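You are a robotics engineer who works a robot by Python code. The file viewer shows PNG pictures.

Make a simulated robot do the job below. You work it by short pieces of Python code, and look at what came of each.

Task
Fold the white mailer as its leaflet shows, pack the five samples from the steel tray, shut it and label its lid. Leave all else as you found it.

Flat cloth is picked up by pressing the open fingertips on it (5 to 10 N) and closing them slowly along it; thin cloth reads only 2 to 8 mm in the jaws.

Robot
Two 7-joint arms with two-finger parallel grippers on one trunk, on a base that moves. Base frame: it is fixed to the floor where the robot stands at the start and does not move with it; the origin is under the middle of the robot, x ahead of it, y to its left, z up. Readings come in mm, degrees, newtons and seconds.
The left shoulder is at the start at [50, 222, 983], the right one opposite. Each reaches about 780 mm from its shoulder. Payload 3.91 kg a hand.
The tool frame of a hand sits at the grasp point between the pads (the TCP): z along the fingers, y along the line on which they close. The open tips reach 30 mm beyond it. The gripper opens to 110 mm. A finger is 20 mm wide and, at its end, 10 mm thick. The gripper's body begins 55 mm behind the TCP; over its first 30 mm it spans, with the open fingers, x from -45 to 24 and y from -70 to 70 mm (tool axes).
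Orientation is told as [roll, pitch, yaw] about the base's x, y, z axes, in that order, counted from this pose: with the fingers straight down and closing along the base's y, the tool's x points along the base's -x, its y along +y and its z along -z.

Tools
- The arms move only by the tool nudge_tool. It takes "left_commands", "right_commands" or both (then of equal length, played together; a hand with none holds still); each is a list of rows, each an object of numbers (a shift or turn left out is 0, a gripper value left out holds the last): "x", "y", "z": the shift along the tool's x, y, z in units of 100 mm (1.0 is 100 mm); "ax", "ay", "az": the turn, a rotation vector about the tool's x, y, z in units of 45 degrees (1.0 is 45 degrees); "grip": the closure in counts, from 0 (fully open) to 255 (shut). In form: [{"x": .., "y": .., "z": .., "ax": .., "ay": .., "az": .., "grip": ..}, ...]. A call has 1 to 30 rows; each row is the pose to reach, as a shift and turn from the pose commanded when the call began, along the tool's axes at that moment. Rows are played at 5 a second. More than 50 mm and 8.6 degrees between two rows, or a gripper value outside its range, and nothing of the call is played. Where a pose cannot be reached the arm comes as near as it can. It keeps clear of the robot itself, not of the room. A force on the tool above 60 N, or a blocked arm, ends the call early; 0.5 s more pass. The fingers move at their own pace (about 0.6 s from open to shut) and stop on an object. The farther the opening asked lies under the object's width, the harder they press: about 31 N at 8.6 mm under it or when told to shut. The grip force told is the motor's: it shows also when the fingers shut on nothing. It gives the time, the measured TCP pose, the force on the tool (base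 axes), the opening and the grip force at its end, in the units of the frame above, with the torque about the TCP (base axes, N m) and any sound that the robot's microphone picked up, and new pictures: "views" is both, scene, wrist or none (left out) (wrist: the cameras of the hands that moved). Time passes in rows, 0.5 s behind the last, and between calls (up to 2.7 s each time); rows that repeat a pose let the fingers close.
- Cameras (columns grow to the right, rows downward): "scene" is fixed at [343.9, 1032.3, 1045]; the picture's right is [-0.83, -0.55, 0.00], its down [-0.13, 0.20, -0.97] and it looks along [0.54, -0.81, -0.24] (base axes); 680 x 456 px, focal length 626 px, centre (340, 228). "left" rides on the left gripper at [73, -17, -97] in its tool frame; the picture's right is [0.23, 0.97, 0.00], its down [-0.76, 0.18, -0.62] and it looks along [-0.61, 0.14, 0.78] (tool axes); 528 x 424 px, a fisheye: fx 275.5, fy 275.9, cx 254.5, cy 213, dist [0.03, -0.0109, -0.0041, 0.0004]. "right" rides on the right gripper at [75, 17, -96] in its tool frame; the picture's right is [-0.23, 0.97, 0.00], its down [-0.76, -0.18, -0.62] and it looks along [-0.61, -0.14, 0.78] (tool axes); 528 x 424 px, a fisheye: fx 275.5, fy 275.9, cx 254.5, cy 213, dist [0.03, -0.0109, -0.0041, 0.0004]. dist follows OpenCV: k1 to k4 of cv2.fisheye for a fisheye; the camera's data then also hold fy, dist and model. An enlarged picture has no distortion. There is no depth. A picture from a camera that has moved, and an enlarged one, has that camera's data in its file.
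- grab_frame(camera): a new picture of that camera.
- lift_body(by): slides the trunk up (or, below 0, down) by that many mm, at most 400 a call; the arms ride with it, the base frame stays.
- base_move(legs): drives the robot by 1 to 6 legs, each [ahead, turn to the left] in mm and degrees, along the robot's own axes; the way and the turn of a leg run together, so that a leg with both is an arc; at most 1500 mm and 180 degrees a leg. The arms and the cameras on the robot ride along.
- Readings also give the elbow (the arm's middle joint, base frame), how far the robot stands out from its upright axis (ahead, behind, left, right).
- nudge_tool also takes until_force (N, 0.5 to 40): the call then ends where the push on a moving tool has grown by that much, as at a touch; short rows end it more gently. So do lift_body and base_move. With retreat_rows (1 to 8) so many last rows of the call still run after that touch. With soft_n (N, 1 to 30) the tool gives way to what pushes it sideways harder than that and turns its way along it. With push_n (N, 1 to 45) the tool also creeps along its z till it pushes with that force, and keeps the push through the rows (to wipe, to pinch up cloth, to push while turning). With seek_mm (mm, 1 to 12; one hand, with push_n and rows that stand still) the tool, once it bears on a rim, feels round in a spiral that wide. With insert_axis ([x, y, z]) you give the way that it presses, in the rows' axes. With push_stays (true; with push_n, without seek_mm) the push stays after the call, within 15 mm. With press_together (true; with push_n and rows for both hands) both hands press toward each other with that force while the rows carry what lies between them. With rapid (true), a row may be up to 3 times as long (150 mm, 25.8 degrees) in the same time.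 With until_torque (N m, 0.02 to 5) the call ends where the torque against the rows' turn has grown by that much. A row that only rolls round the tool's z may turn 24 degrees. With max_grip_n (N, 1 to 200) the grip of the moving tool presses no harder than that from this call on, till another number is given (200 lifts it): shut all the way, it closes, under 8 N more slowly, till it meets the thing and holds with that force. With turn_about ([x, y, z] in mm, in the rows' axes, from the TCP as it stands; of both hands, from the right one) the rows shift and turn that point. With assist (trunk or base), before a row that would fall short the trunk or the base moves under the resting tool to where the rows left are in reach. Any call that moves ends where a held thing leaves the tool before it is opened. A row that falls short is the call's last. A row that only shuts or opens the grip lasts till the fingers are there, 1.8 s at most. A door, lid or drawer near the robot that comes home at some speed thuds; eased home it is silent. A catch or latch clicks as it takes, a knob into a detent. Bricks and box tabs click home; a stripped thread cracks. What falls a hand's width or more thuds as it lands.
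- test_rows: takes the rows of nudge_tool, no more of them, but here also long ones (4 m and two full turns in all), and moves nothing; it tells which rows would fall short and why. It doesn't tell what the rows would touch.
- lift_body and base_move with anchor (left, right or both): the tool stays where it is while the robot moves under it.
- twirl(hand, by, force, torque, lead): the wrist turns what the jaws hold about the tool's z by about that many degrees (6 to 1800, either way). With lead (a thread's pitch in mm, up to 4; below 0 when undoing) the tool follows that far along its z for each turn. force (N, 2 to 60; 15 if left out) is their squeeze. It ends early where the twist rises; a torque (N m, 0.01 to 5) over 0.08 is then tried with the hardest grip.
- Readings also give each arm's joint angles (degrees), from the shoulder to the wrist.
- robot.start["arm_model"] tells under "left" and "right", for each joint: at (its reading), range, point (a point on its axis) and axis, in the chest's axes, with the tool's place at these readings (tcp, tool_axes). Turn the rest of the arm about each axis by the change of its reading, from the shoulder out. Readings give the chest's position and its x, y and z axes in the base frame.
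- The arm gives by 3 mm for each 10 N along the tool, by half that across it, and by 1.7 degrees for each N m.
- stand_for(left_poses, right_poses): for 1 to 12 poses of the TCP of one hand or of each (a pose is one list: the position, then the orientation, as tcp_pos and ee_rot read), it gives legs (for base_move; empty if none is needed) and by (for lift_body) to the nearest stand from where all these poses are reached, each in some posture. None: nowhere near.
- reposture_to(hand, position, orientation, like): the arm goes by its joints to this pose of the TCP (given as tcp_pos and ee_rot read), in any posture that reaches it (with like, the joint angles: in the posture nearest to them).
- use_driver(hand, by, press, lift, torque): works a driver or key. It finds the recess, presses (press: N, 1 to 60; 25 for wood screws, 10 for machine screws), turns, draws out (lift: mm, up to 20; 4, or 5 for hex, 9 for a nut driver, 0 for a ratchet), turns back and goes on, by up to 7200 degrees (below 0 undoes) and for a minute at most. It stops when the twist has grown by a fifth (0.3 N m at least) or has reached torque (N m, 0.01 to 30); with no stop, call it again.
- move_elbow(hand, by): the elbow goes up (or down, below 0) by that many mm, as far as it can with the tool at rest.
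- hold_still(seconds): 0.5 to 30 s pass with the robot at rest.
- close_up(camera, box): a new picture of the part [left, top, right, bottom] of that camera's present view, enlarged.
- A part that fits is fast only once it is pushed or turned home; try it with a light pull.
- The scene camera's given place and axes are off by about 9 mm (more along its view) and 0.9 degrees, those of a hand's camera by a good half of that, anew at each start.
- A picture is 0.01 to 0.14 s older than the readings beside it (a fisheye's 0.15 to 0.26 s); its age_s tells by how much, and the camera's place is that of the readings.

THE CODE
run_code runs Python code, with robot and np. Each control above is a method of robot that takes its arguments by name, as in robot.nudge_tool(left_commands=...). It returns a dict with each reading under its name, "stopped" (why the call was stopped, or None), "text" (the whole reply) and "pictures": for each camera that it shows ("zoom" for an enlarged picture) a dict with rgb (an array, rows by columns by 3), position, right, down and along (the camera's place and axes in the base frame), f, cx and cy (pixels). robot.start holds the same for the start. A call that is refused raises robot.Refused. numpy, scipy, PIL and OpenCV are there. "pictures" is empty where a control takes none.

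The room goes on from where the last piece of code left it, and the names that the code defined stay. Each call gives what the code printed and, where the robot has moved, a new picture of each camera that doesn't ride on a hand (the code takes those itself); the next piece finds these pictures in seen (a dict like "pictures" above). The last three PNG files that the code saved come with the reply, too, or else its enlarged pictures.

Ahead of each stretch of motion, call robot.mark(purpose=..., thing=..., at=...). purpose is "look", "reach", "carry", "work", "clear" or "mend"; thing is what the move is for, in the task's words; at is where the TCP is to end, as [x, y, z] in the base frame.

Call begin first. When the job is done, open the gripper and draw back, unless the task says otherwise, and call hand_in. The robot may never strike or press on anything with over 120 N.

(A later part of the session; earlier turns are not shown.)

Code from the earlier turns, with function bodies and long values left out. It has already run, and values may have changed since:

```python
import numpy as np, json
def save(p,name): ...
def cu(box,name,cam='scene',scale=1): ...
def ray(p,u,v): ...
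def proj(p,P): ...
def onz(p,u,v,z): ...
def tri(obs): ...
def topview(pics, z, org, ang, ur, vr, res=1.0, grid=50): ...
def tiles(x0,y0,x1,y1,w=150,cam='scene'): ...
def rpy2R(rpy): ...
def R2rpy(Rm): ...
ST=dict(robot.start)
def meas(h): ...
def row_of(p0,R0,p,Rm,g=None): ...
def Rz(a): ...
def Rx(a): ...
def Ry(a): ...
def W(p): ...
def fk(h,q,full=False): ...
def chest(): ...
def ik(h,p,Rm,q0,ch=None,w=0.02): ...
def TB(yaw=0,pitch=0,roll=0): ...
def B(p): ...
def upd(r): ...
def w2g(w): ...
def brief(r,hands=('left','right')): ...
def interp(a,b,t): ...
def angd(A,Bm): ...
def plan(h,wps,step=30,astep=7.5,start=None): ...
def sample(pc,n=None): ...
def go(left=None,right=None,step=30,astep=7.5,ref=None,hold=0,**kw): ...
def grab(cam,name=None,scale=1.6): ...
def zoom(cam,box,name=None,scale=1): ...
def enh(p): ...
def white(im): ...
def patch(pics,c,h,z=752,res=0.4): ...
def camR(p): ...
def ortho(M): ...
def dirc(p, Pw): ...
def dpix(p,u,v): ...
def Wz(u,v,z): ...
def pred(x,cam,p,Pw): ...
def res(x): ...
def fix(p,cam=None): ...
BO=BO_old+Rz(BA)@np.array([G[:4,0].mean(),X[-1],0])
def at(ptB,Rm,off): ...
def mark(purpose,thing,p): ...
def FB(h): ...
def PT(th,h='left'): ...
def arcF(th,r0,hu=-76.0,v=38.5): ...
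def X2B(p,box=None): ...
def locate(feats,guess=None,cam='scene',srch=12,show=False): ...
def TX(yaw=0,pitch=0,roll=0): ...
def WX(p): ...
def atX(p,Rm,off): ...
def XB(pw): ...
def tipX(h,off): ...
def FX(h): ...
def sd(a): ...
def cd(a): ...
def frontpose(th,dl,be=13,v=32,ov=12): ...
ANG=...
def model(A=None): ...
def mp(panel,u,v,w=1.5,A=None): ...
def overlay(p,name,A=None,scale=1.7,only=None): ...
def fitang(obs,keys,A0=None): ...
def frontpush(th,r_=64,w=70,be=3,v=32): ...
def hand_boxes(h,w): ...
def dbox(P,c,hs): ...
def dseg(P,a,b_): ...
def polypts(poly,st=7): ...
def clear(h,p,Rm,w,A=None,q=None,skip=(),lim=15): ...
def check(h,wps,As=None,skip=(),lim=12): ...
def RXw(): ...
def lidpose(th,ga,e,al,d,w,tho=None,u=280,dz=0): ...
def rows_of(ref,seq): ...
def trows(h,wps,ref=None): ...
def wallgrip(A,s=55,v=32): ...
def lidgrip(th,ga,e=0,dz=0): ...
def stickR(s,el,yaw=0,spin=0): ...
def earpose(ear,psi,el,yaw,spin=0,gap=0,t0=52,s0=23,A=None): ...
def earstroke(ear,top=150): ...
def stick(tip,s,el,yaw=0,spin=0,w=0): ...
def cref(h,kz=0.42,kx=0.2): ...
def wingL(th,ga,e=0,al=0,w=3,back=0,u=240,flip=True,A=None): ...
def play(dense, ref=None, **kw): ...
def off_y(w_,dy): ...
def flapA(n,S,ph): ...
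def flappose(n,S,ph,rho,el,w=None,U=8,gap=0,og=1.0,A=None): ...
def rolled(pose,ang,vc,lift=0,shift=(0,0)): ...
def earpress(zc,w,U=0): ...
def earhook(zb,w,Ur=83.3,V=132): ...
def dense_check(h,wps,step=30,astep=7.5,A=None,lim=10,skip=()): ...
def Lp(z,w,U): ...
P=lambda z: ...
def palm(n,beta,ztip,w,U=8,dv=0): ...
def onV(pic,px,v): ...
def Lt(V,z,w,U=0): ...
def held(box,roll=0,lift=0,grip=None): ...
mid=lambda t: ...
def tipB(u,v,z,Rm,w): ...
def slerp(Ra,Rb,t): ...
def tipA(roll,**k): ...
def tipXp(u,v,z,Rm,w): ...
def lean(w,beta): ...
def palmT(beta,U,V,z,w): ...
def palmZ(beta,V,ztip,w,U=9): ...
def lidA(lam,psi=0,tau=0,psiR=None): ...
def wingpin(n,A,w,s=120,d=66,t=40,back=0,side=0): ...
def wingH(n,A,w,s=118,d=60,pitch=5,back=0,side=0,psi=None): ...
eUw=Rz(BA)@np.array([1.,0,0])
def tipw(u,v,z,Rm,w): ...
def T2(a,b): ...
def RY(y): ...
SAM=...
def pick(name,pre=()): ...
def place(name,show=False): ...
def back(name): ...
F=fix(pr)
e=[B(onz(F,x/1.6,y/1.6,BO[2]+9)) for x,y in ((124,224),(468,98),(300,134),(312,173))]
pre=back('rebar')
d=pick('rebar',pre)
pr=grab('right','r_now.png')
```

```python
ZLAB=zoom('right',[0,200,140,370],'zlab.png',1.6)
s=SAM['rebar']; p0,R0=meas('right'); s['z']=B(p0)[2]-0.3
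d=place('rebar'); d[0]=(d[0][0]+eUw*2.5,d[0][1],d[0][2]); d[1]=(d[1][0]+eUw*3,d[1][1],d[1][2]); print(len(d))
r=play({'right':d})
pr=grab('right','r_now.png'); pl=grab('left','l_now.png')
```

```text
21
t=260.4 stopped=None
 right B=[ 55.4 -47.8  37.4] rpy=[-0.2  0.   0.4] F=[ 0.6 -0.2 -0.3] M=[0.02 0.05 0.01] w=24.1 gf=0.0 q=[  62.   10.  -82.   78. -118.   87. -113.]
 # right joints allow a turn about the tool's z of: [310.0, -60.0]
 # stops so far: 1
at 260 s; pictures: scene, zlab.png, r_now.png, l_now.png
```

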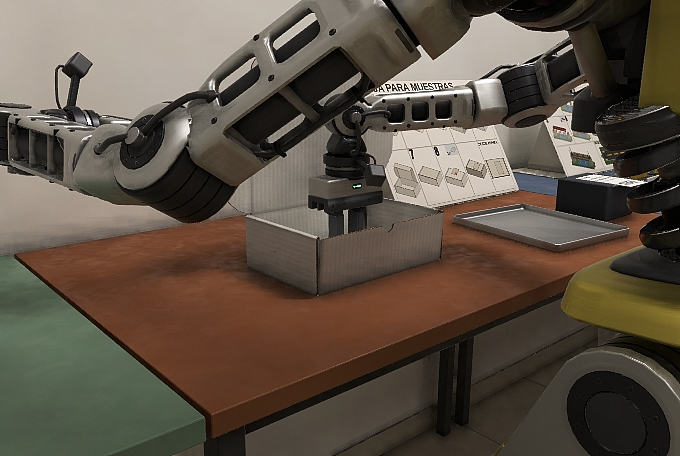

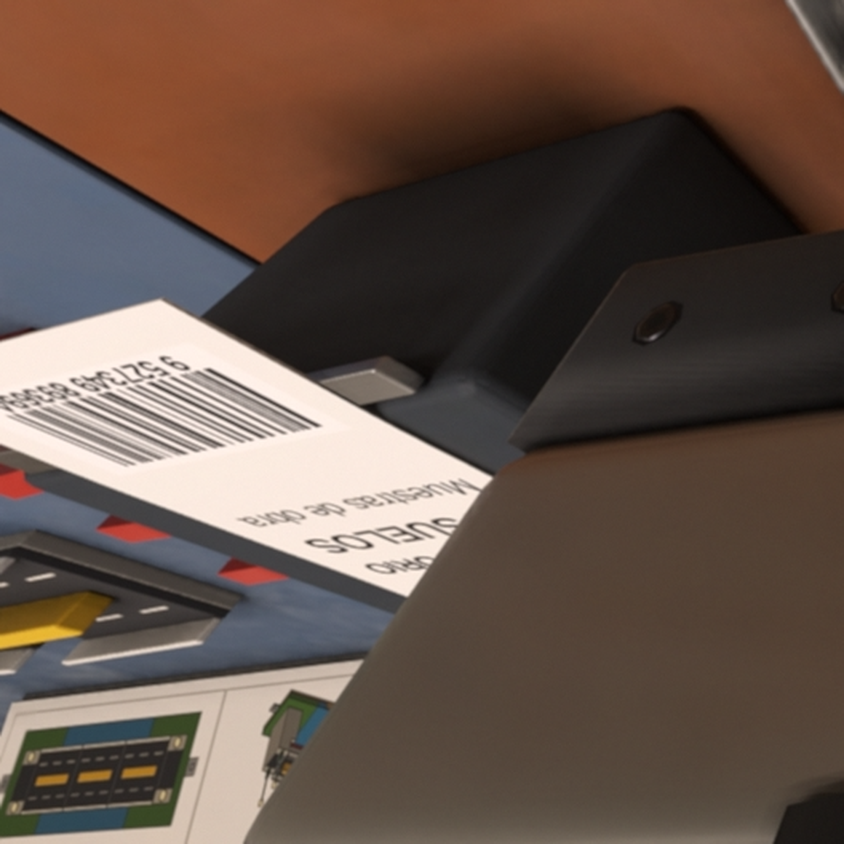

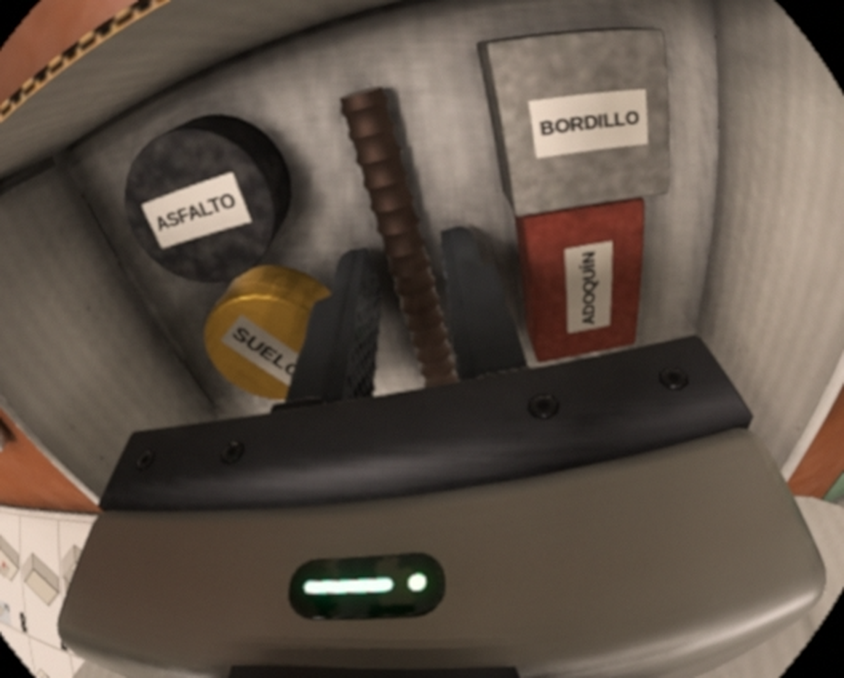

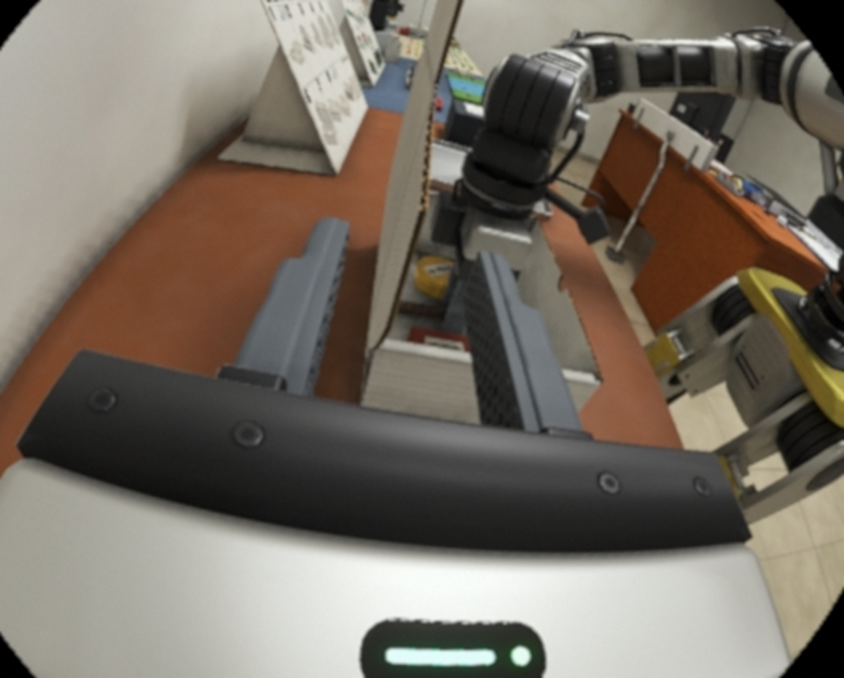

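```python
pR,RR=meas('right'); goalR=wingH('R',lidA(90),40,back=65); x=XB(pR)
Rw=[(WX([x[0],x[1],75]),RR,None,22),(WX([-4,-12,130]),slerp(RR,goalR[1],.03),None),(WX([-8,-110,168]),slerp(RR,goalR[1],.25),32),(WX([5,-205,192]),slerp(RR,goalR[1],.6),36),(WX([55,-246,202]),slerp(RR,goalR[1],.92),40),goalR]
dense_check('right',Rw,step=36,astep=8.2,lim=14)
t=trows('right',Rw); print(t)
if 'every row' in t:
    mark('reach','mailer: right wing of the lid',goalR[0])
    r=go(right=Rw,step=36,astep=8.2)
    pr=grab('right',None); overlay(pr,'ovr.png',scale=2); pl=grab('left',None); overlay(pl,'ovl.png',scale=2)
    z1=zoom('scene',[215,90,485,305],None,2); overlay(z1,'ov.png',scale=2)
```

```text
0 [ 1. -2. 58.] w24 [  64.   10.  -81.   81. -116.   89. -112.] e0 {}
1 [ 0. -3. 82.] w24 [  65.   11.  -80.   83. -114.   92. -111.] e0 {}
2 [ -3.  -9. 115.] w24 [  67.   13.  -77.   87. -111.   96. -109.] e0 {}
3 [ -5. -29. 137.] w26 [  68.   17.  -73.   90. -106.   97. -107.] e0 {}
4 [ -6. -58. 148.] w28 [  66.   23.  -68.   92. -100.   97. -107.] e0 {'wrist:Tk': 23}
5 [ -7. -88. 160.] w30 [  64.   29.  -64.   93.  -94.   97. -107.] e0 {'wrist:Tk': 21}
6 [  -7. -115.  169.] w32 [  62.   34.  -60.   93.  -89.   97. -107.] e0 {}
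7 [  -5. -133.  174.] w33 [  60.   37.  -57.   91.  -83.   96. -107.] e0 {}
8 [  -2. -151.  178.] w34 [  58.   40.  -54.   88.  -78.   96. -107.] e0 {}
9 [   0. -169.  183.] w34 [  56.   42.  -51.   85.  -73.   96. -106.] e0 {}
10 [   3. -187.  187.] w35 [  54.   44.  -48.   83.  -68.   96. -106.] e0 {}
11 [   5. -205.  192.] w36 [  52.   46.  -46.   80.  -63.   96. -105.] e0 {}
12 [  15. -214.  194.] w37 [  51.   46.  -45.   75.  -59.   96. -104.] e0 {}
13 [  26. -222.  196.] w38 [  50.   45.  -43.   70.  -55.   95. -102.] e0 {}
14 [  36. -231.  198.] w39 [  49.   45.  -41.   66.  -51.   95. -100.] e0 {}
15 [  47. -239.  200.] w39 [ 48.  44. -40.  63. -48.  94. -98.] e0 {}
16 [  60. -245.  202.] w40 [ 47.  43. -39.  59. -44.  93. -95.] e0 {}
17 [  85. -240.  203.] w40 [ 49.  39. -38.  52. -43.  91. -93.] e0 {}
every row is in reach
t=264.6 stopped=None
 right B=[ 141.5 -284.6  202.5] rpy=[ -0.6  85.2 -90. ] F=[-0.9  0.1  0.2] M=[-0.01 -0.01 -0.01] w=39.8 gf=0.0 q=[ 49.  38. -36.  51. -44.  92. -92.]
 # right joints allow a turn about the tool's z of: [280.0, -80.0]
 # stops so far: 1
at 265 s; pictures: scene, ovr.png, ovl.png, ov.png
```

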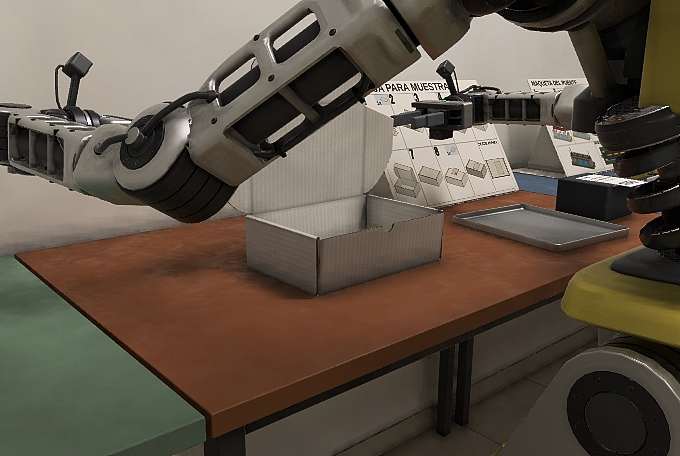

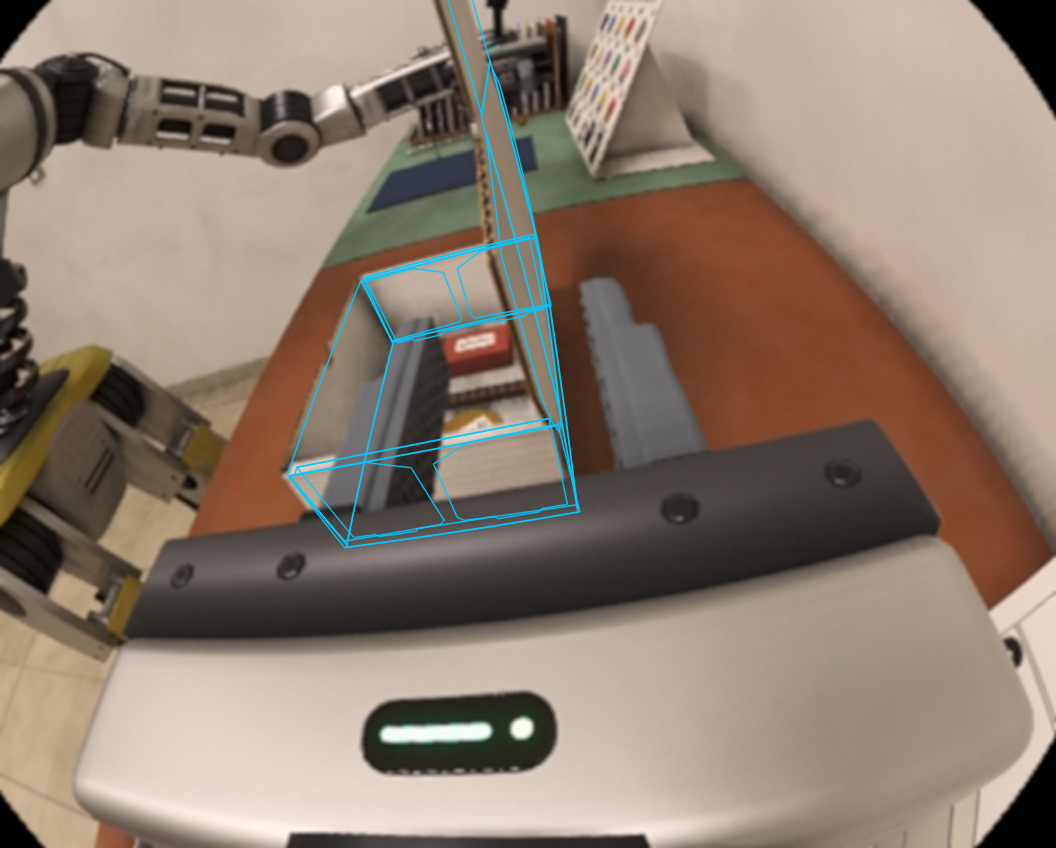

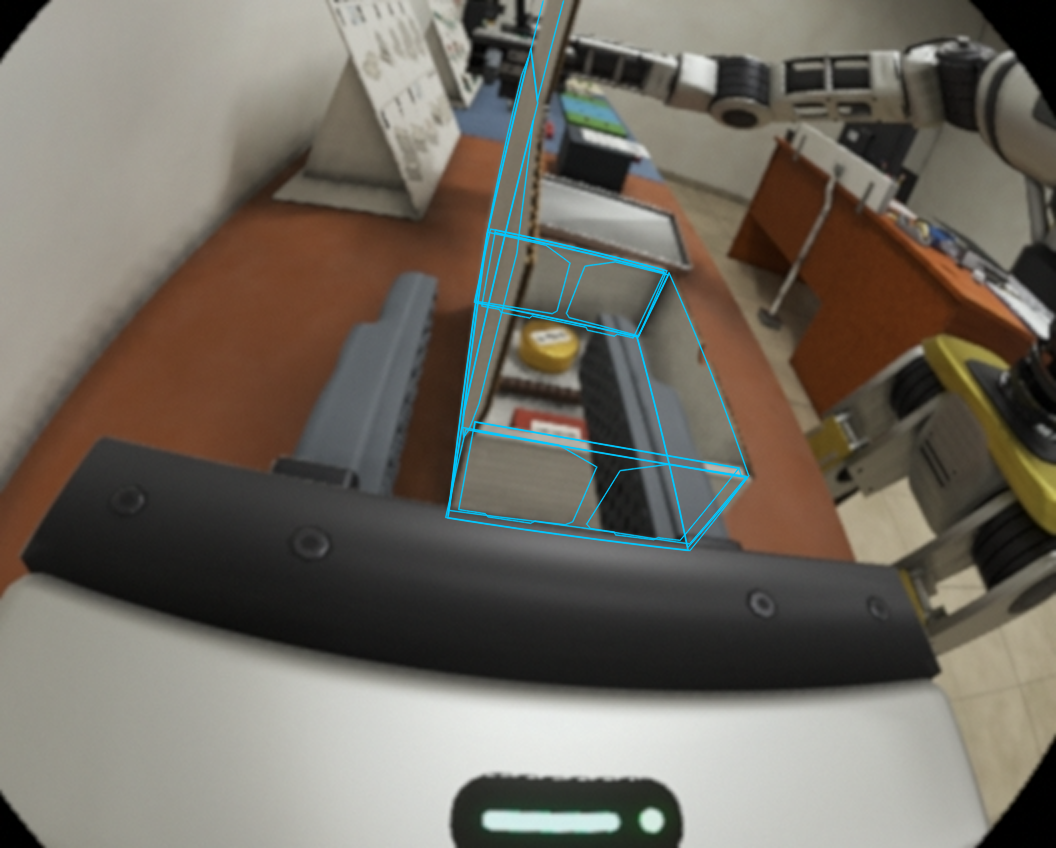

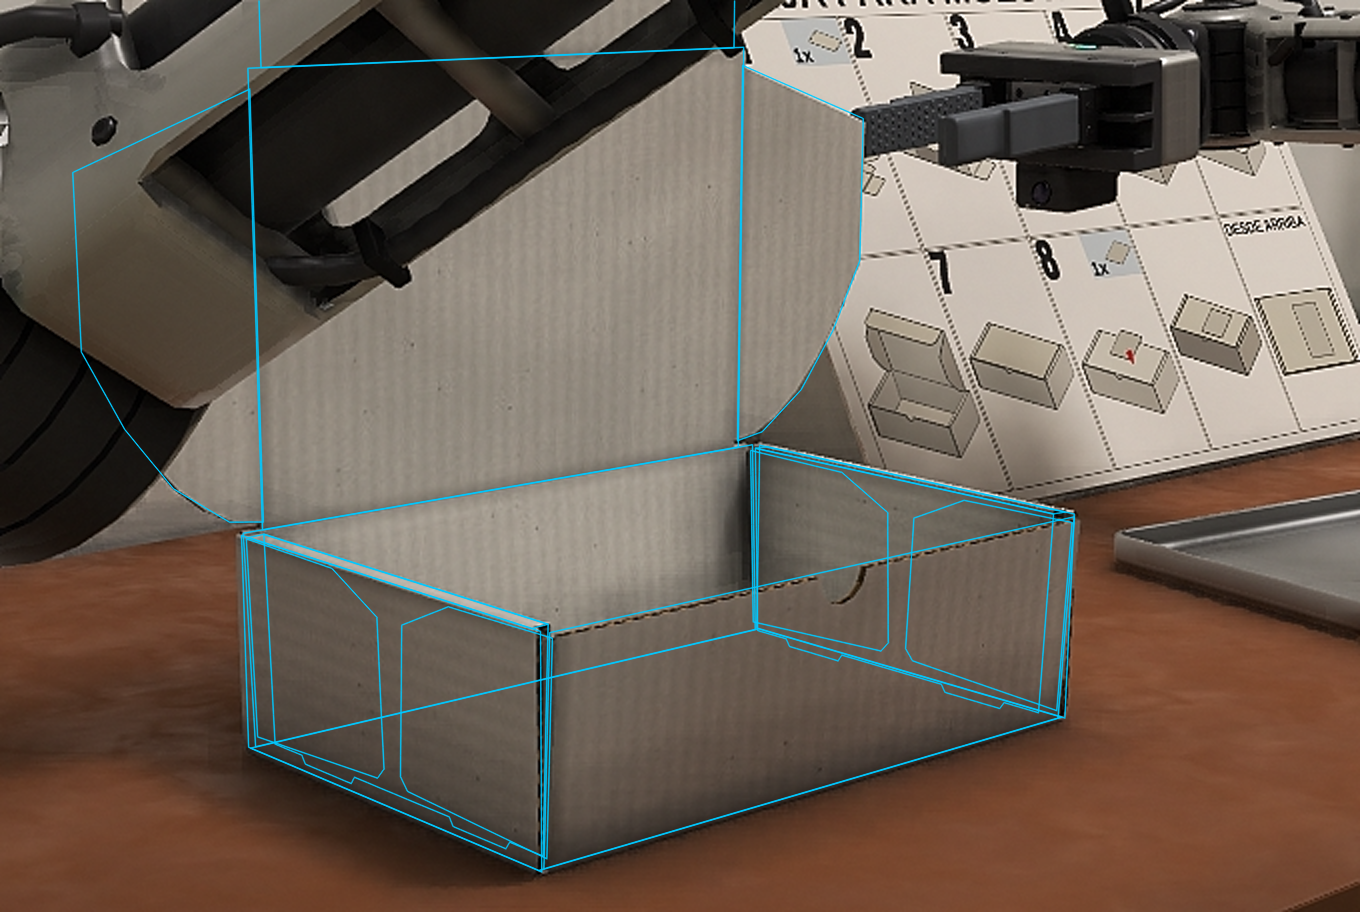

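```python
pr['scale']=2; pl['scale']=2
fitang([(pr,(476,128),'WR',290,-184),(pr,(488,245),'WR',231,-184),(pl,(548,125),'WL',290,184),(pl,(530,265),'WL',231,184),(z1,(863,121),'WR',290,-184),(z1,(745,67),'WR',314,-115),(z1,(746,47),'Lid',321,-115.5)],['Lid','WL','WR'])
print(ANG)
def both(lam,psi,w,**k): A=lidA(lam,psi); return wingH('L',A,w,**k),wingH('R',A,w,**k)
path=[(90,0),(90,15),(90,30),(90,45),(90,60),(89,72),(86,83),(80,92),(70,93),(60,93),(50,92),(42,91)]
PL=[both(a,b,0)[0] for a,b in path]; PR=[both(a,b,0)[1] for a,b in path]
print(robot.test_rows(left_commands=rows_of(meas('left'),[w[:2] for w in PL]),right_commands=rows_of(meas('right'),[w[:2] for w in PR]))['text'])
for (a,b),w in zip(path,PL): print(a,b,XB(w[0]).round(),clear('left',w[0],w[1],3,lidA(a,b),None,skip=('WL',),lim=25))
```

```text
{'Lid': -3.7, 'WL': 156.5, 'WR': 115.7} res [-76.5  53.8 -62.2  42.3  -0.3  15.5   2.3 -19.9 -91.7   2.  -30.7  -1.3 -31.9   0.9]
{'F': 87.5, 'Bk': 87.5, 'Lid': -3.6618772520895067, 'Tk': 0, 'WL': 156.46957806715693, 'WR': 115.69763329793187, 'eFL': 90, 'eFR': 90, 'eBL': 90, 'eBR': 90, 'SL': 90, 'SR': 90, 'r1L': 88, 'r2L': 92, 'r1R': 88, 'r2R': 92, 'pitch': 0, 'roll': 0, 'lift': 0}
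every row is in reach
90 0 [ 85. 175. 198.] {}
90 15 [ 70. 173. 198.] {}
90 30 [ 55. 167. 198.] {}
90 45 [ 43. 157. 198.] {}
90 60 [ 33. 145. 198.] {}
89 72 [ 26. 134. 197.] {}
86 83 [ 18. 122. 193.] {}
80 92 [  6. 113. 185.] {}
70 93 [-11. 112. 170.] {}
60 93 [-25. 112. 152.] {}
50 92 [-36. 113. 131.] {'body:F': 18, 'body:eFL': 20, 'body:SL': 19, 'body:rL': 23, 'body:IL': 23}
42 91 [-42. 114. 114.] {'body:F': 19, 'f-:eFL': 24, 'body:eFL': 19, 'f+:SL': 24, 'f-:SL': 20, 'body:SL': 21, 'f+:rL': 21, 'f-:rL': 20, 'body:rL': 24, 'f+:IL': 21, 'f-:IL': 20, 'body:IL': 24}
at 265 s; pictures: scene
```

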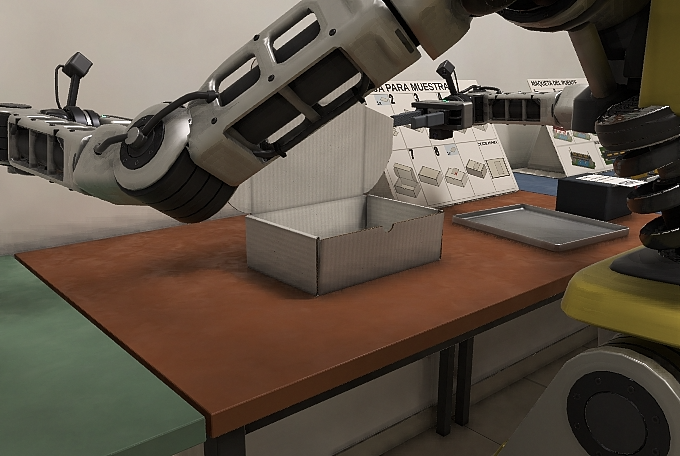

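```python
ANG.update(Lid=2.5,WL=0,WR=0)
fitang([(pr,(476,128),'WR',314,-115),(pr,(489,245),'WR',290,-184),(pl,(548,125),'WL',314,115),(pl,(530,265),'WL',290,184),(z1,(863,121),'WR',290,-184),(z1,(745,67),'WR',314,-115),(z1,(746,47),'Lid',321,-115.5)],['Lid','WL','WR'])
for n,h in (('L','left'),('R','right')): print(XB(meas(h)[0]).round(1),mp('W'+n,278,175*(1 if n=='L' else -1)).round(1))
```

```text
{'Lid': 3.8, 'WL': 1.2, 'WR': -0.7} res [ 1.3  7.5  5.9 14.1 -5.4 -2.5  1.9 -8.3  4.1 -2.1  3.9 -1.1  4.3  0.8]
[ 83.5 239.8 202.7] [ 81.4 175.  197.4]
[  85.5 -238.9  202.5] [  83.4 -175.   197.4]
at 265 s; pictures: none, as the robot has not moved
```

```python
def WP(lam,psi,w,back=0):
    A=lidA(lam,psi); return wingH('L',A,w,d=50,back=10+back),wingH('R',A,w,d=50,back=10+back)
seq=[WP(88.7,0,36,45),WP(88.7,0,30,25),WP(88.7,0,24,8),WP(88.7,0,16,0),WP(88.7,0,16,0),WP(88.7,0,0,0),WP(88.7,0,0,0)]
mark('reach','mailer: both wings of the lid',seq[-1][1][0])
r=play({'left':[(a[0],a[1],w2g(a[2])) for a,b in seq],'right':[(b[0],b[1],w2g(b[2])) for a,b in seq]},max_grip_n=15)
z1=zoom('scene',[215,90,485,305],None,2); overlay(z1,'ov.png',scale=2)
```

```text
t=267.0 stopped=None
 left B=[136.2 127.8 197.4] rpy=[-12.5  84.8  77.9] F=[-0.9 -0.5 -0.4] M=[-0.01  0.11 -0.06] w=2.4 gf=17.4 q=[ 38.  28. -14.  63. 116. -91.  97.]
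 right B=[ 140.1 -220.5  198.2] rpy=[ 11.5  84.7 -78. ] F=[0.5 0.4 0.5] M=[0.02 0.01 0.02] w=2.5 gf=15.5 q=[ 45.  36. -37.  62. -46.  82. -90.]
 # left joints allow a turn about the tool's z of: [270.0, -80.0]
 # right joints allow a turn about the tool's z of: [290.0, -90.0]
 # stops so far: 1
at 267 s; pictures: scene, ov.png
```

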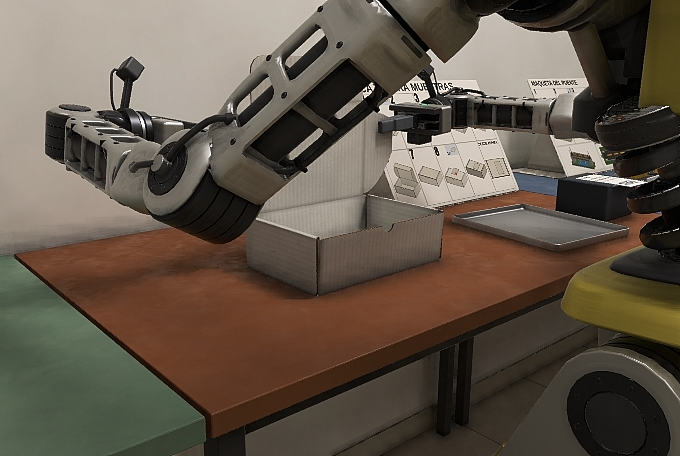

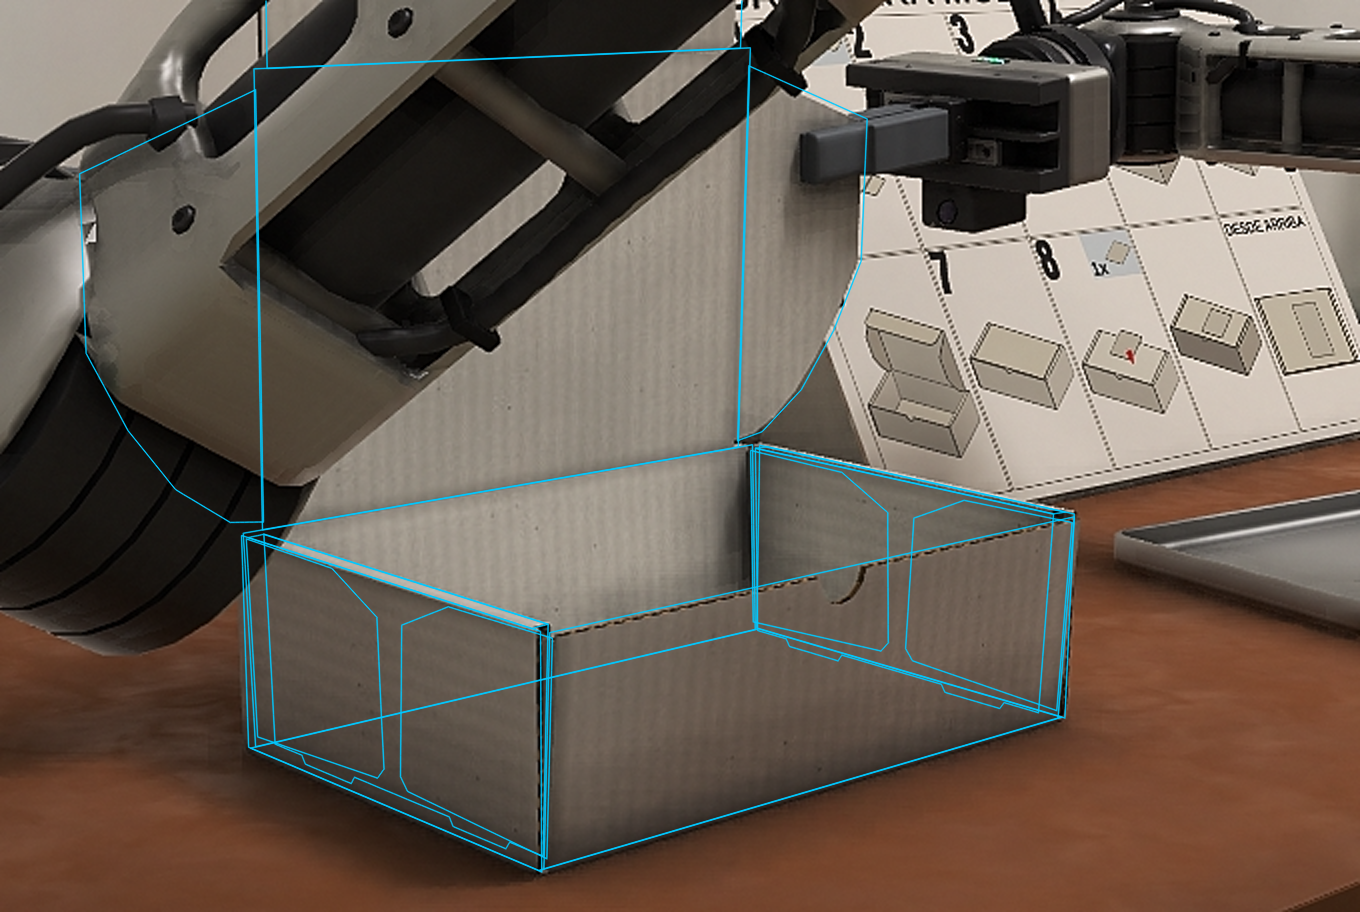

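```python
def playW(states,**kw):
    seq=[WP(a,b,0) for a,b in states]
    return play({'left':[(a[0],a[1],w2g(0)) for a,b in seq],'right':[(b[0],b[1],w2g(0)) for a,b in seq]},**kw)
st=[(88.7,p) for p in (3,8,14,20,26,32,38,44,50,56,60)]
mark('work','mailer: fold both lid wings in',WP(88.7,60,0)[1][0])
r=playW(st)
ps=grab('scene',None); overlay(ps,'ov.png',A=lidA(88.7,60),scale=2)
pr=grab('right',None); overlay(pr,'ovr.png',A=lidA(88.7,60))
print(B(ST['left_elbow']),B(ST['right_elbow']))
```

```text
t=269.6 stopped=None
 left B=[ 83.1  99.1 198.9] rpy=[ -5.9  84.7 144.8] F=[ 1.3 -1.3  0.1] M=[-0.07 -0.1  -0.12] w=2.4 gf=15.7 q=[ -6.  17.  -5. 125.  44. -34. 156.]
 right B=[  85.5 -190.5  197.1] rpy=[   7.    85.5 -142.8] F=[-0.8  1.7  1.6] M=[0.04 0.06 0.23] w=2.6 gf=16.0 q=[ 40.  61. -72. 124. -41. -31. -80.]
 # left joints allow a turn about the tool's z of: [360.0, -30.0]
 # right joints allow a turn about the tool's z of: [330.0, -130.0]
 # stops so far: 1
[-340.4  255.9  105.6] [-229.2 -527.6  272.8]
at 270 s; pictures: scene, ov.png, ovr.png
```

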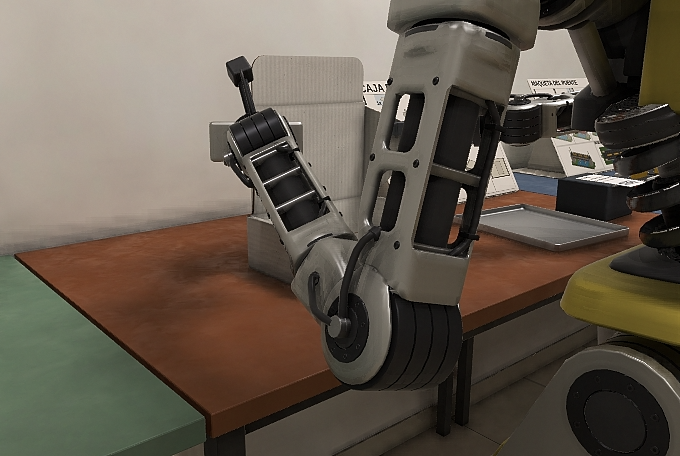

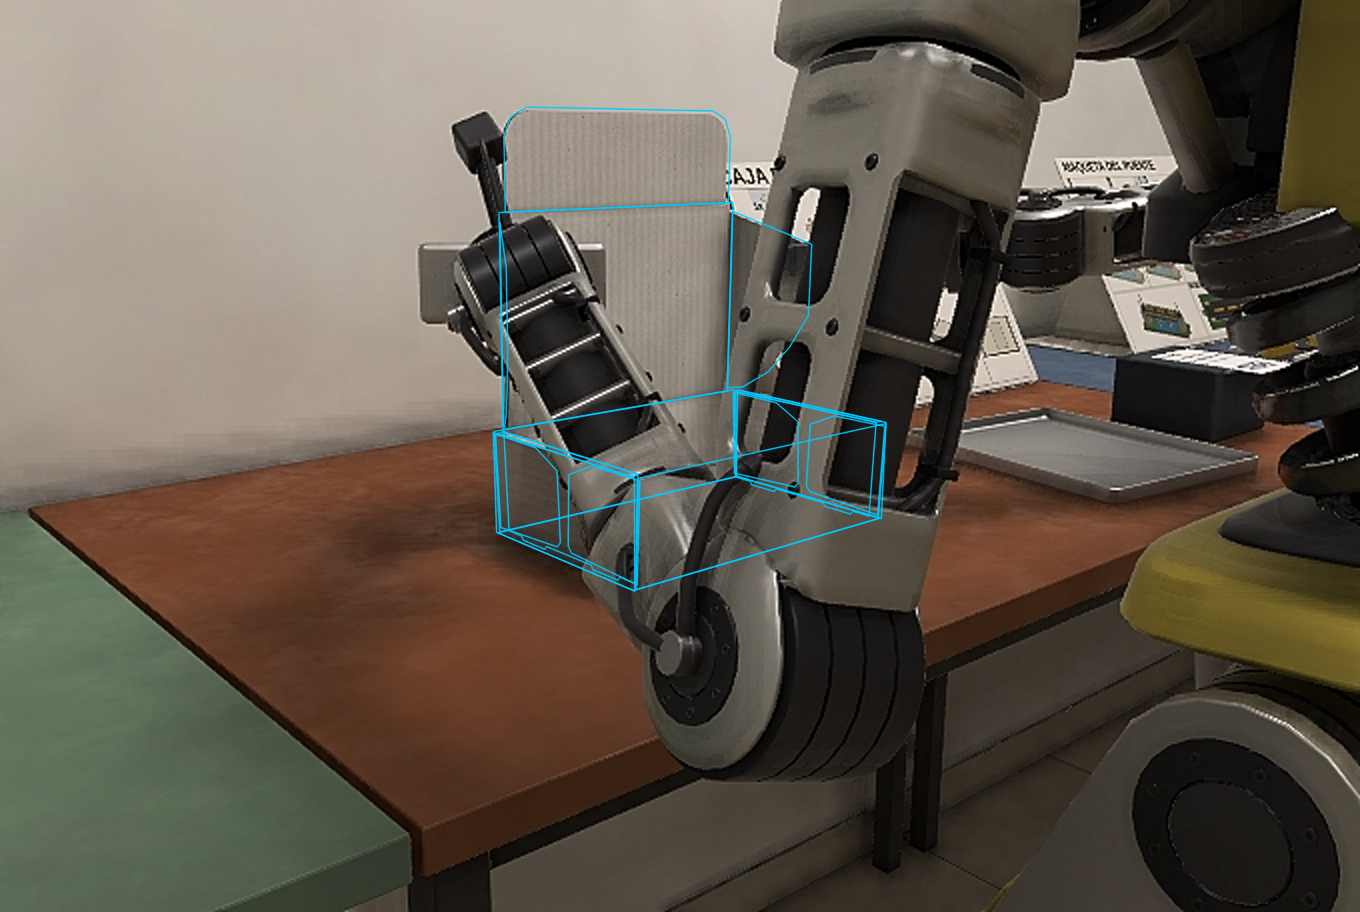

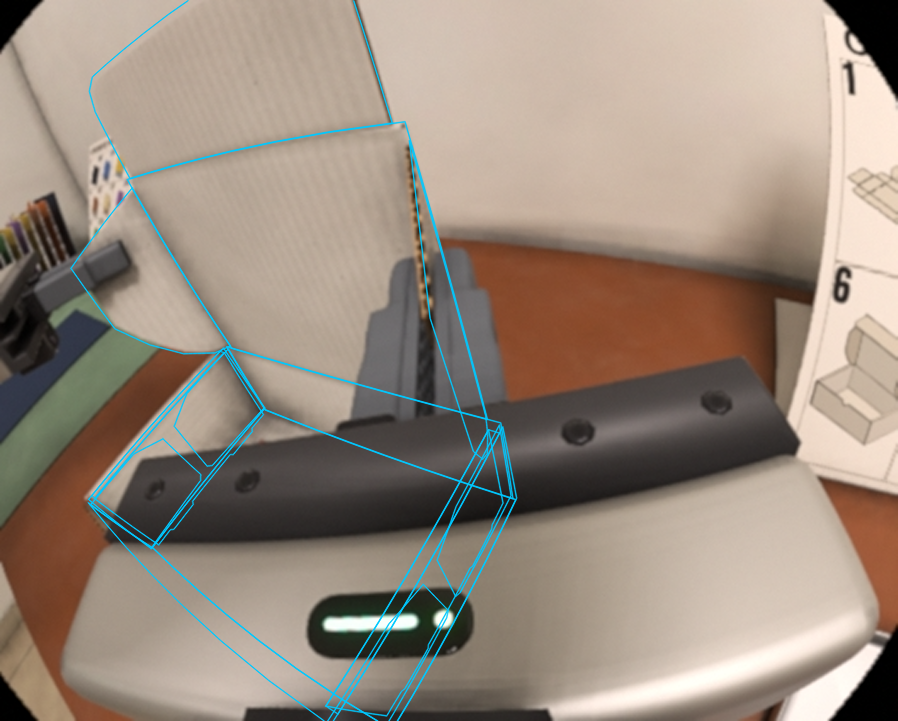

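```python
def testW(states,**k):
    seq=[WP(a,b,0) for a,b in states]
    return robot.test_rows(left_commands=rows_of(meas('left'),[a[:2] for a,b in seq]),right_commands=rows_of(meas('right'),[b[:2] for a,b in seq]))['text']
st=[(88.7,64),(88.5,70),(88,76),(87,82),(85,87),(82,91),(78,93),(74,93),(70,93),(66,93),(62,93),(58,93),(54,92),(50,92),(46,91),(42,91)]
print(testW(st))
q=np.array(ST['left_joint angles'],float); c,Rc=chest()
for a,b in st:
    w=WP(a,b,0)[0]; q,e=ik('left',w[0],w[1],q); pts=fk('left',q,True)[2]; print(a,b,q.round(),round(e),B(c+Rc@pts[3]).round())
```

```text
left hand would fall short: row 4, 5, 6, 7, 8, 9, 10, 11, 12, 13, 14, 15, 16 (row 4: the arm would meet the robot's body; short by 10.0 mm and 9.0 degrees; another posture of the arm reaches the last pose; with assist the robot looks for a place from which the rows are in reach)
88.7 64 [ -7.  11.  -4. 126.  37. -35. 157.] 0 [-349.  224.   99.]
88.5 70 [ -9.   1.  -4. 128.  26. -36. 157.] 0 [-361.  176.   95.]
88 76 [-12.  -8.  -5. 129.  16. -35. 157.] 0 [-373.  128.  100.]
87 82 [-15. -17.  -7. 128.   6. -32. 156.] 0 [-384.   80.  113.]
85 87 [-17. -23.  -9. 128.  -3. -28. 158.] 0 [-395.   51.  126.]
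82 91 [-19. -23. -12. 127. -19. -25. 172.] 1 [-404.   50.  129.]
78 93 [-21. -23. -13. 127. -18. -22. 172.] 7 [-414.   50.  132.]
74 93 [-23. -23. -13. 128. -18. -21. 172.] 6 [-423.   50.  135.]
70 93 [-25. -23. -13. 128. -18. -19. 172.] 6 [-431.   50.  138.]
66 93 [-27. -23. -13. 128. -18. -17. 172.] 5 [-439.   50.  141.]
62 93 [-29. -23. -13. 127. -17. -15. 172.] 4 [-446.   50.  144.]
58 93 [-30. -23. -13. 127. -17. -13. 172.] 4 [-453.   50.  147.]
54 92 [-32. -23. -13. 126. -17. -11. 172.] 0 [-458.   50.  150.]
50 92 [-33. -23. -12. 125. -16.  -9. 172.] 0 [-463.   52.  151.]
46 91 [-33. -21. -12. 124. -15.  -8. 172.] 0 [-467.   60.  150.]
42 91 [-34. -21. -12. 123. -15.  -6. 172.] 0 [-470.   62.  151.]
at 270 s; pictures: scene
```

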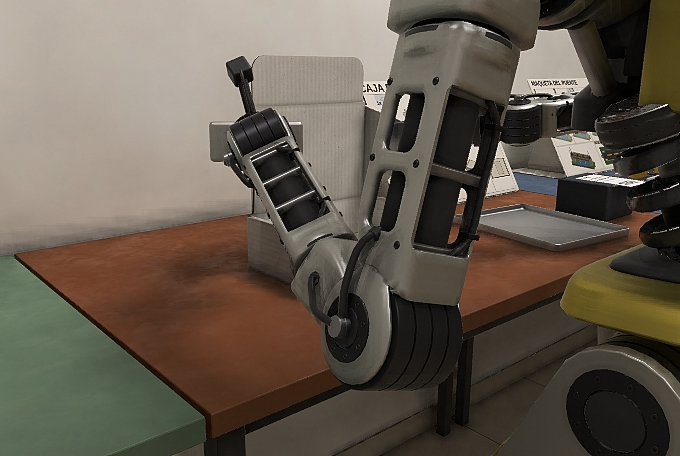

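```python
def WP2(lam,psi,pl_,pr_=5,w=0):
    A=lidA(lam,psi); return wingH('L',A,w,d=50,back=10,pitch=pl_),wingH('R',A,w,d=50,back=10,pitch=pr_)
def testW2(states):
    seq=[WP2(*s) for s in states]
    return robot.test_rows(left_commands=rows_of(meas('left'),[a[:2] for a,b in seq]),right_commands=rows_of(meas('right'),[b[:2] for a,b in seq]))['text']
tail=[(78,93,0),(74,93,1),(70,93,2),(66,93,3),(62,93,4),(58,93,4),(54,92,4),(50,92,4),(46,91,4),(42,91,4)]
for pk in (-6,-10,-14,-18):
    st=[(88.7,61,5+(pk-5)*.3),(88.7,62.5,5+(pk-5)*.6),(88.7,65,5+(pk-5)*.85),(88.5,69,pk),(88,74,pk),(87.5,79,pk*.85),(86.5,84,pk*.6),(85,88,pk*.35),(82,91,pk*.15)]+tail
    print(pk,testW2(st)[:200])
    q=np.array(ST['left_joint angles'],float); out=[]
    for s in st[:10]:
        w=WP2(*s)[0]; q,e=ik('left',w[0],w[1],q); out.append(q[4:].round().tolist())
    print(out)
```

```text
-6 left hand would fall short: row 6, 7, 8, 9, 10, 11, 12, 13, 14, 15, 16, 17, 18, 19 (row 6: the arm would meet the robot's body; short by 5.0 mm and 4.0 degrees; another posture of the arm reaches the 
[[46.0, -28.0, 153.0], [47.0, -22.0, 151.0], [46.0, -18.0, 149.0], [41.0, -16.0, 148.0], [34.0, -16.0, 145.0], [27.0, -17.0, 143.0], [21.0, -17.0, 141.0], [8.0, -15.0, 148.0], [-14.0, -14.0, 169.0], [-18.0, -14.0, 172.0]]
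-10 left hand would fall short: row 7, 8, 9, 10, 11, 12, 13, 14, 15, 16, 17, 18, 19 (row 7: the arm would meet the robot's body; short by 9.0 mm and 8.0 degrees; another posture of the arm reaches the las
[[48.0, -25.0, 152.0], [50.0, -17.0, 149.0], [50.0, -10.0, 148.0], [46.0, -7.0, 145.0], [40.0, -8.0, 142.0], [33.0, -11.0, 139.0], [26.0, -13.0, 136.0], [13.0, -13.0, 143.0], [-13.0, -13.0, 168.0], [-18.0, -14.0, 172.0]]
-14 every row is in reach
[[49.0, -23.0, 151.0], [52.0, -11.0, 149.0], [52.0, -1.0, 148.0], [49.0, 3.0, 145.0], [45.0, 1.0, 141.0], [39.0, -4.0, 137.0], [31.0, -9.0, 133.0], [20.0, -12.0, 136.0], [-12.0, -12.0, 167.0], [-18.0, -14.0, 172.0]]
-18 every row is in reach
[[50.0, -20.0, 151.0], [53.0, -4.0, 150.0], [51.0, 7.0, 151.0], [49.0, 12.0, 148.0], [46.0, 10.0, 142.0], [42.0, 3.0, 136.0], [35.0, -4.0, 132.0], [28.0, -10.0, 129.0], [-11.0, -11.0, 166.0], [-18.0, -14.0, 172.0]]
at 270 s; pictures: scene
```

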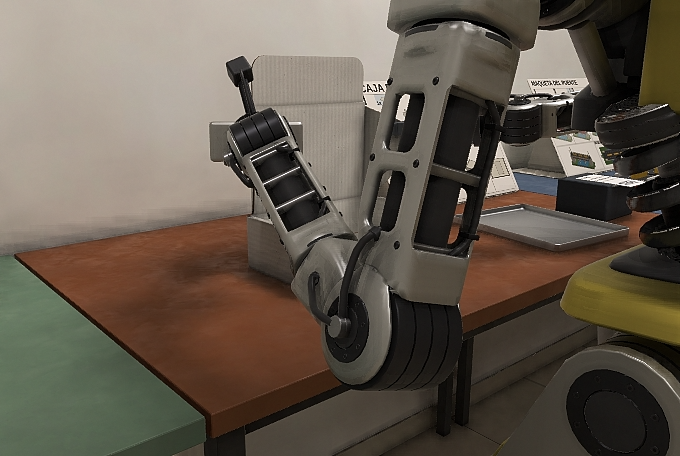

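```python
def playW2(states,**kw):
    seq=[WP2(*s) for s in states]
    return play({'left':[(a[0],a[1],w2g(0)) for a,b in seq],'right':[(b[0],b[1],w2g(0)) for a,b in seq]},**kw)
pk=-18
st=[(88.7,61,5+(pk-5)*.3),(88.7,62.5,5+(pk-5)*.6),(88.7,65,5+(pk-5)*.85),(88.5,69,pk),(88,74,pk),(87.5,79,pk*.9)]
mark('work','mailer: fold both lid wings in',WP2(*st[-1])[1][0])
r=playW2(st,max_grip_n=10)
print(B(ST['left_elbow']),B(ST['right_elbow']))
st2=[(86.5,84,pk*.7),(85,88,pk*.5),(82,91,pk*.3),(78,93,-2)]+tail[1:]
print(testW2(st2)[:300])
pr=grab('right',None); overlay(pr,'ovr.png',A=lidA(87.5,79))
```

```text
t=271.1 stopped=None
 left B=[ 76.9  80.8 192.6] rpy=[-177.8   73.    -8.6] F=[ 1.8 -0.5  0.3] M=[-0.11 -0.24 -0.1 ] w=2.9 gf=10.0 q=[-10.  11. -19. 115.  70.  12. 114.]
 right B=[  77.9 -172.3  196.4] rpy=[   7.8   84.8 -160.6] F=[ 0.6  0.3 -0.4] M=[ 0.08 -0.02  0.11] w=2.5 gf=10.2 q=[ 38.  48. -75. 128. -36. -63. -93.]
 # left joints allow a turn about the tool's z of: [210.0, -60.0]
 # right joints allow a turn about the tool's z of: [240.0, -120.0]
 # stops so far: 1
[-367.6  221.4  101.6] [-198.7 -485.6  226.2]
every row is in reach
at 271 s; pictures: scene, ovr.png
```

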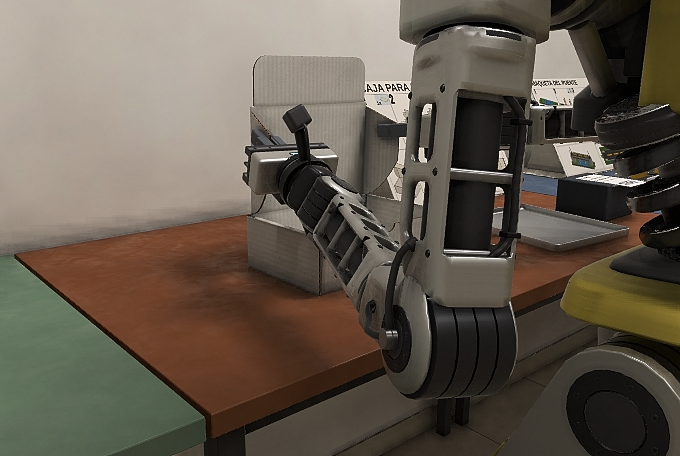

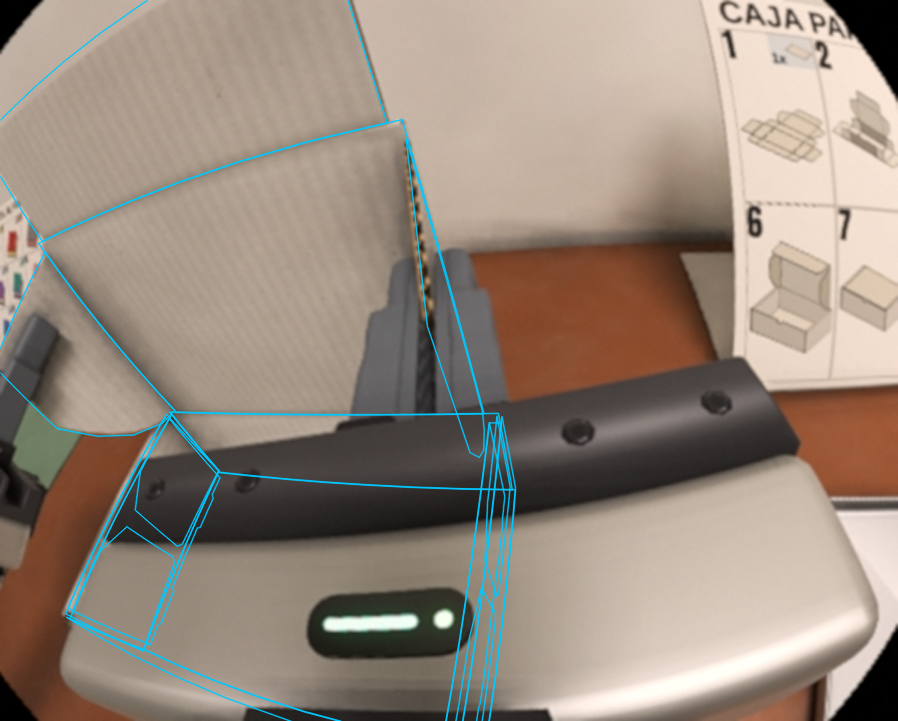

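```python
st=[(86.5,84,pk*.7),(85,88,pk*.5),(82,91,pk*.3),(78,93,-2),(74,93,0),(70,93,2),(66,93,3),(63,93,4)]
mark('work','mailer: bring the lid down with its wings inside',WP2(*st[-1])[1][0])
r=playW2(st)
print(B(ST['left_elbow']),B(ST['right_elbow']))
A=lidA(63,93)
pr=grab('right',None); overlay(pr,'ovr.png',A=A,scale=2); pl=grab('left',None); overlay(pl,'ovl.png',A=A,scale=2)
z1=zoom('scene',[225,130,375,260],'z1.png',2)
```

```text
t=273.5 stopped=None
 left B=[ 29.8  65.1 164.9] rpy=[  14.8   86.1 -162.3] F=[-1.6 -1.9  6.7] M=[ 0.2  -0.29 -0.13] w=3.1 gf=10.7 q=[-13.  13. -35. 127. 119.  46.  60.]
 right B=[  32.  -158.6  163.5] rpy=[-18.8  85.5 158.8] F=[0.7 0.8 3.1] M=[ 0.09 -0.25  0.19] w=3.1 gf=10.2 q=[ 29.  36. -79. 126. -50. -85. -93.]
 # left joints allow a turn about the tool's z of: [300.0, 0.0]
 # right joints allow a turn about the tool's z of: [230.0, -130.0]
 # stops so far: 1
[-379.2  224.7  101.7] [-207.5 -432.9  173.3]
at 274 s; pictures: scene, ovr.png, ovl.png, z1.png
```

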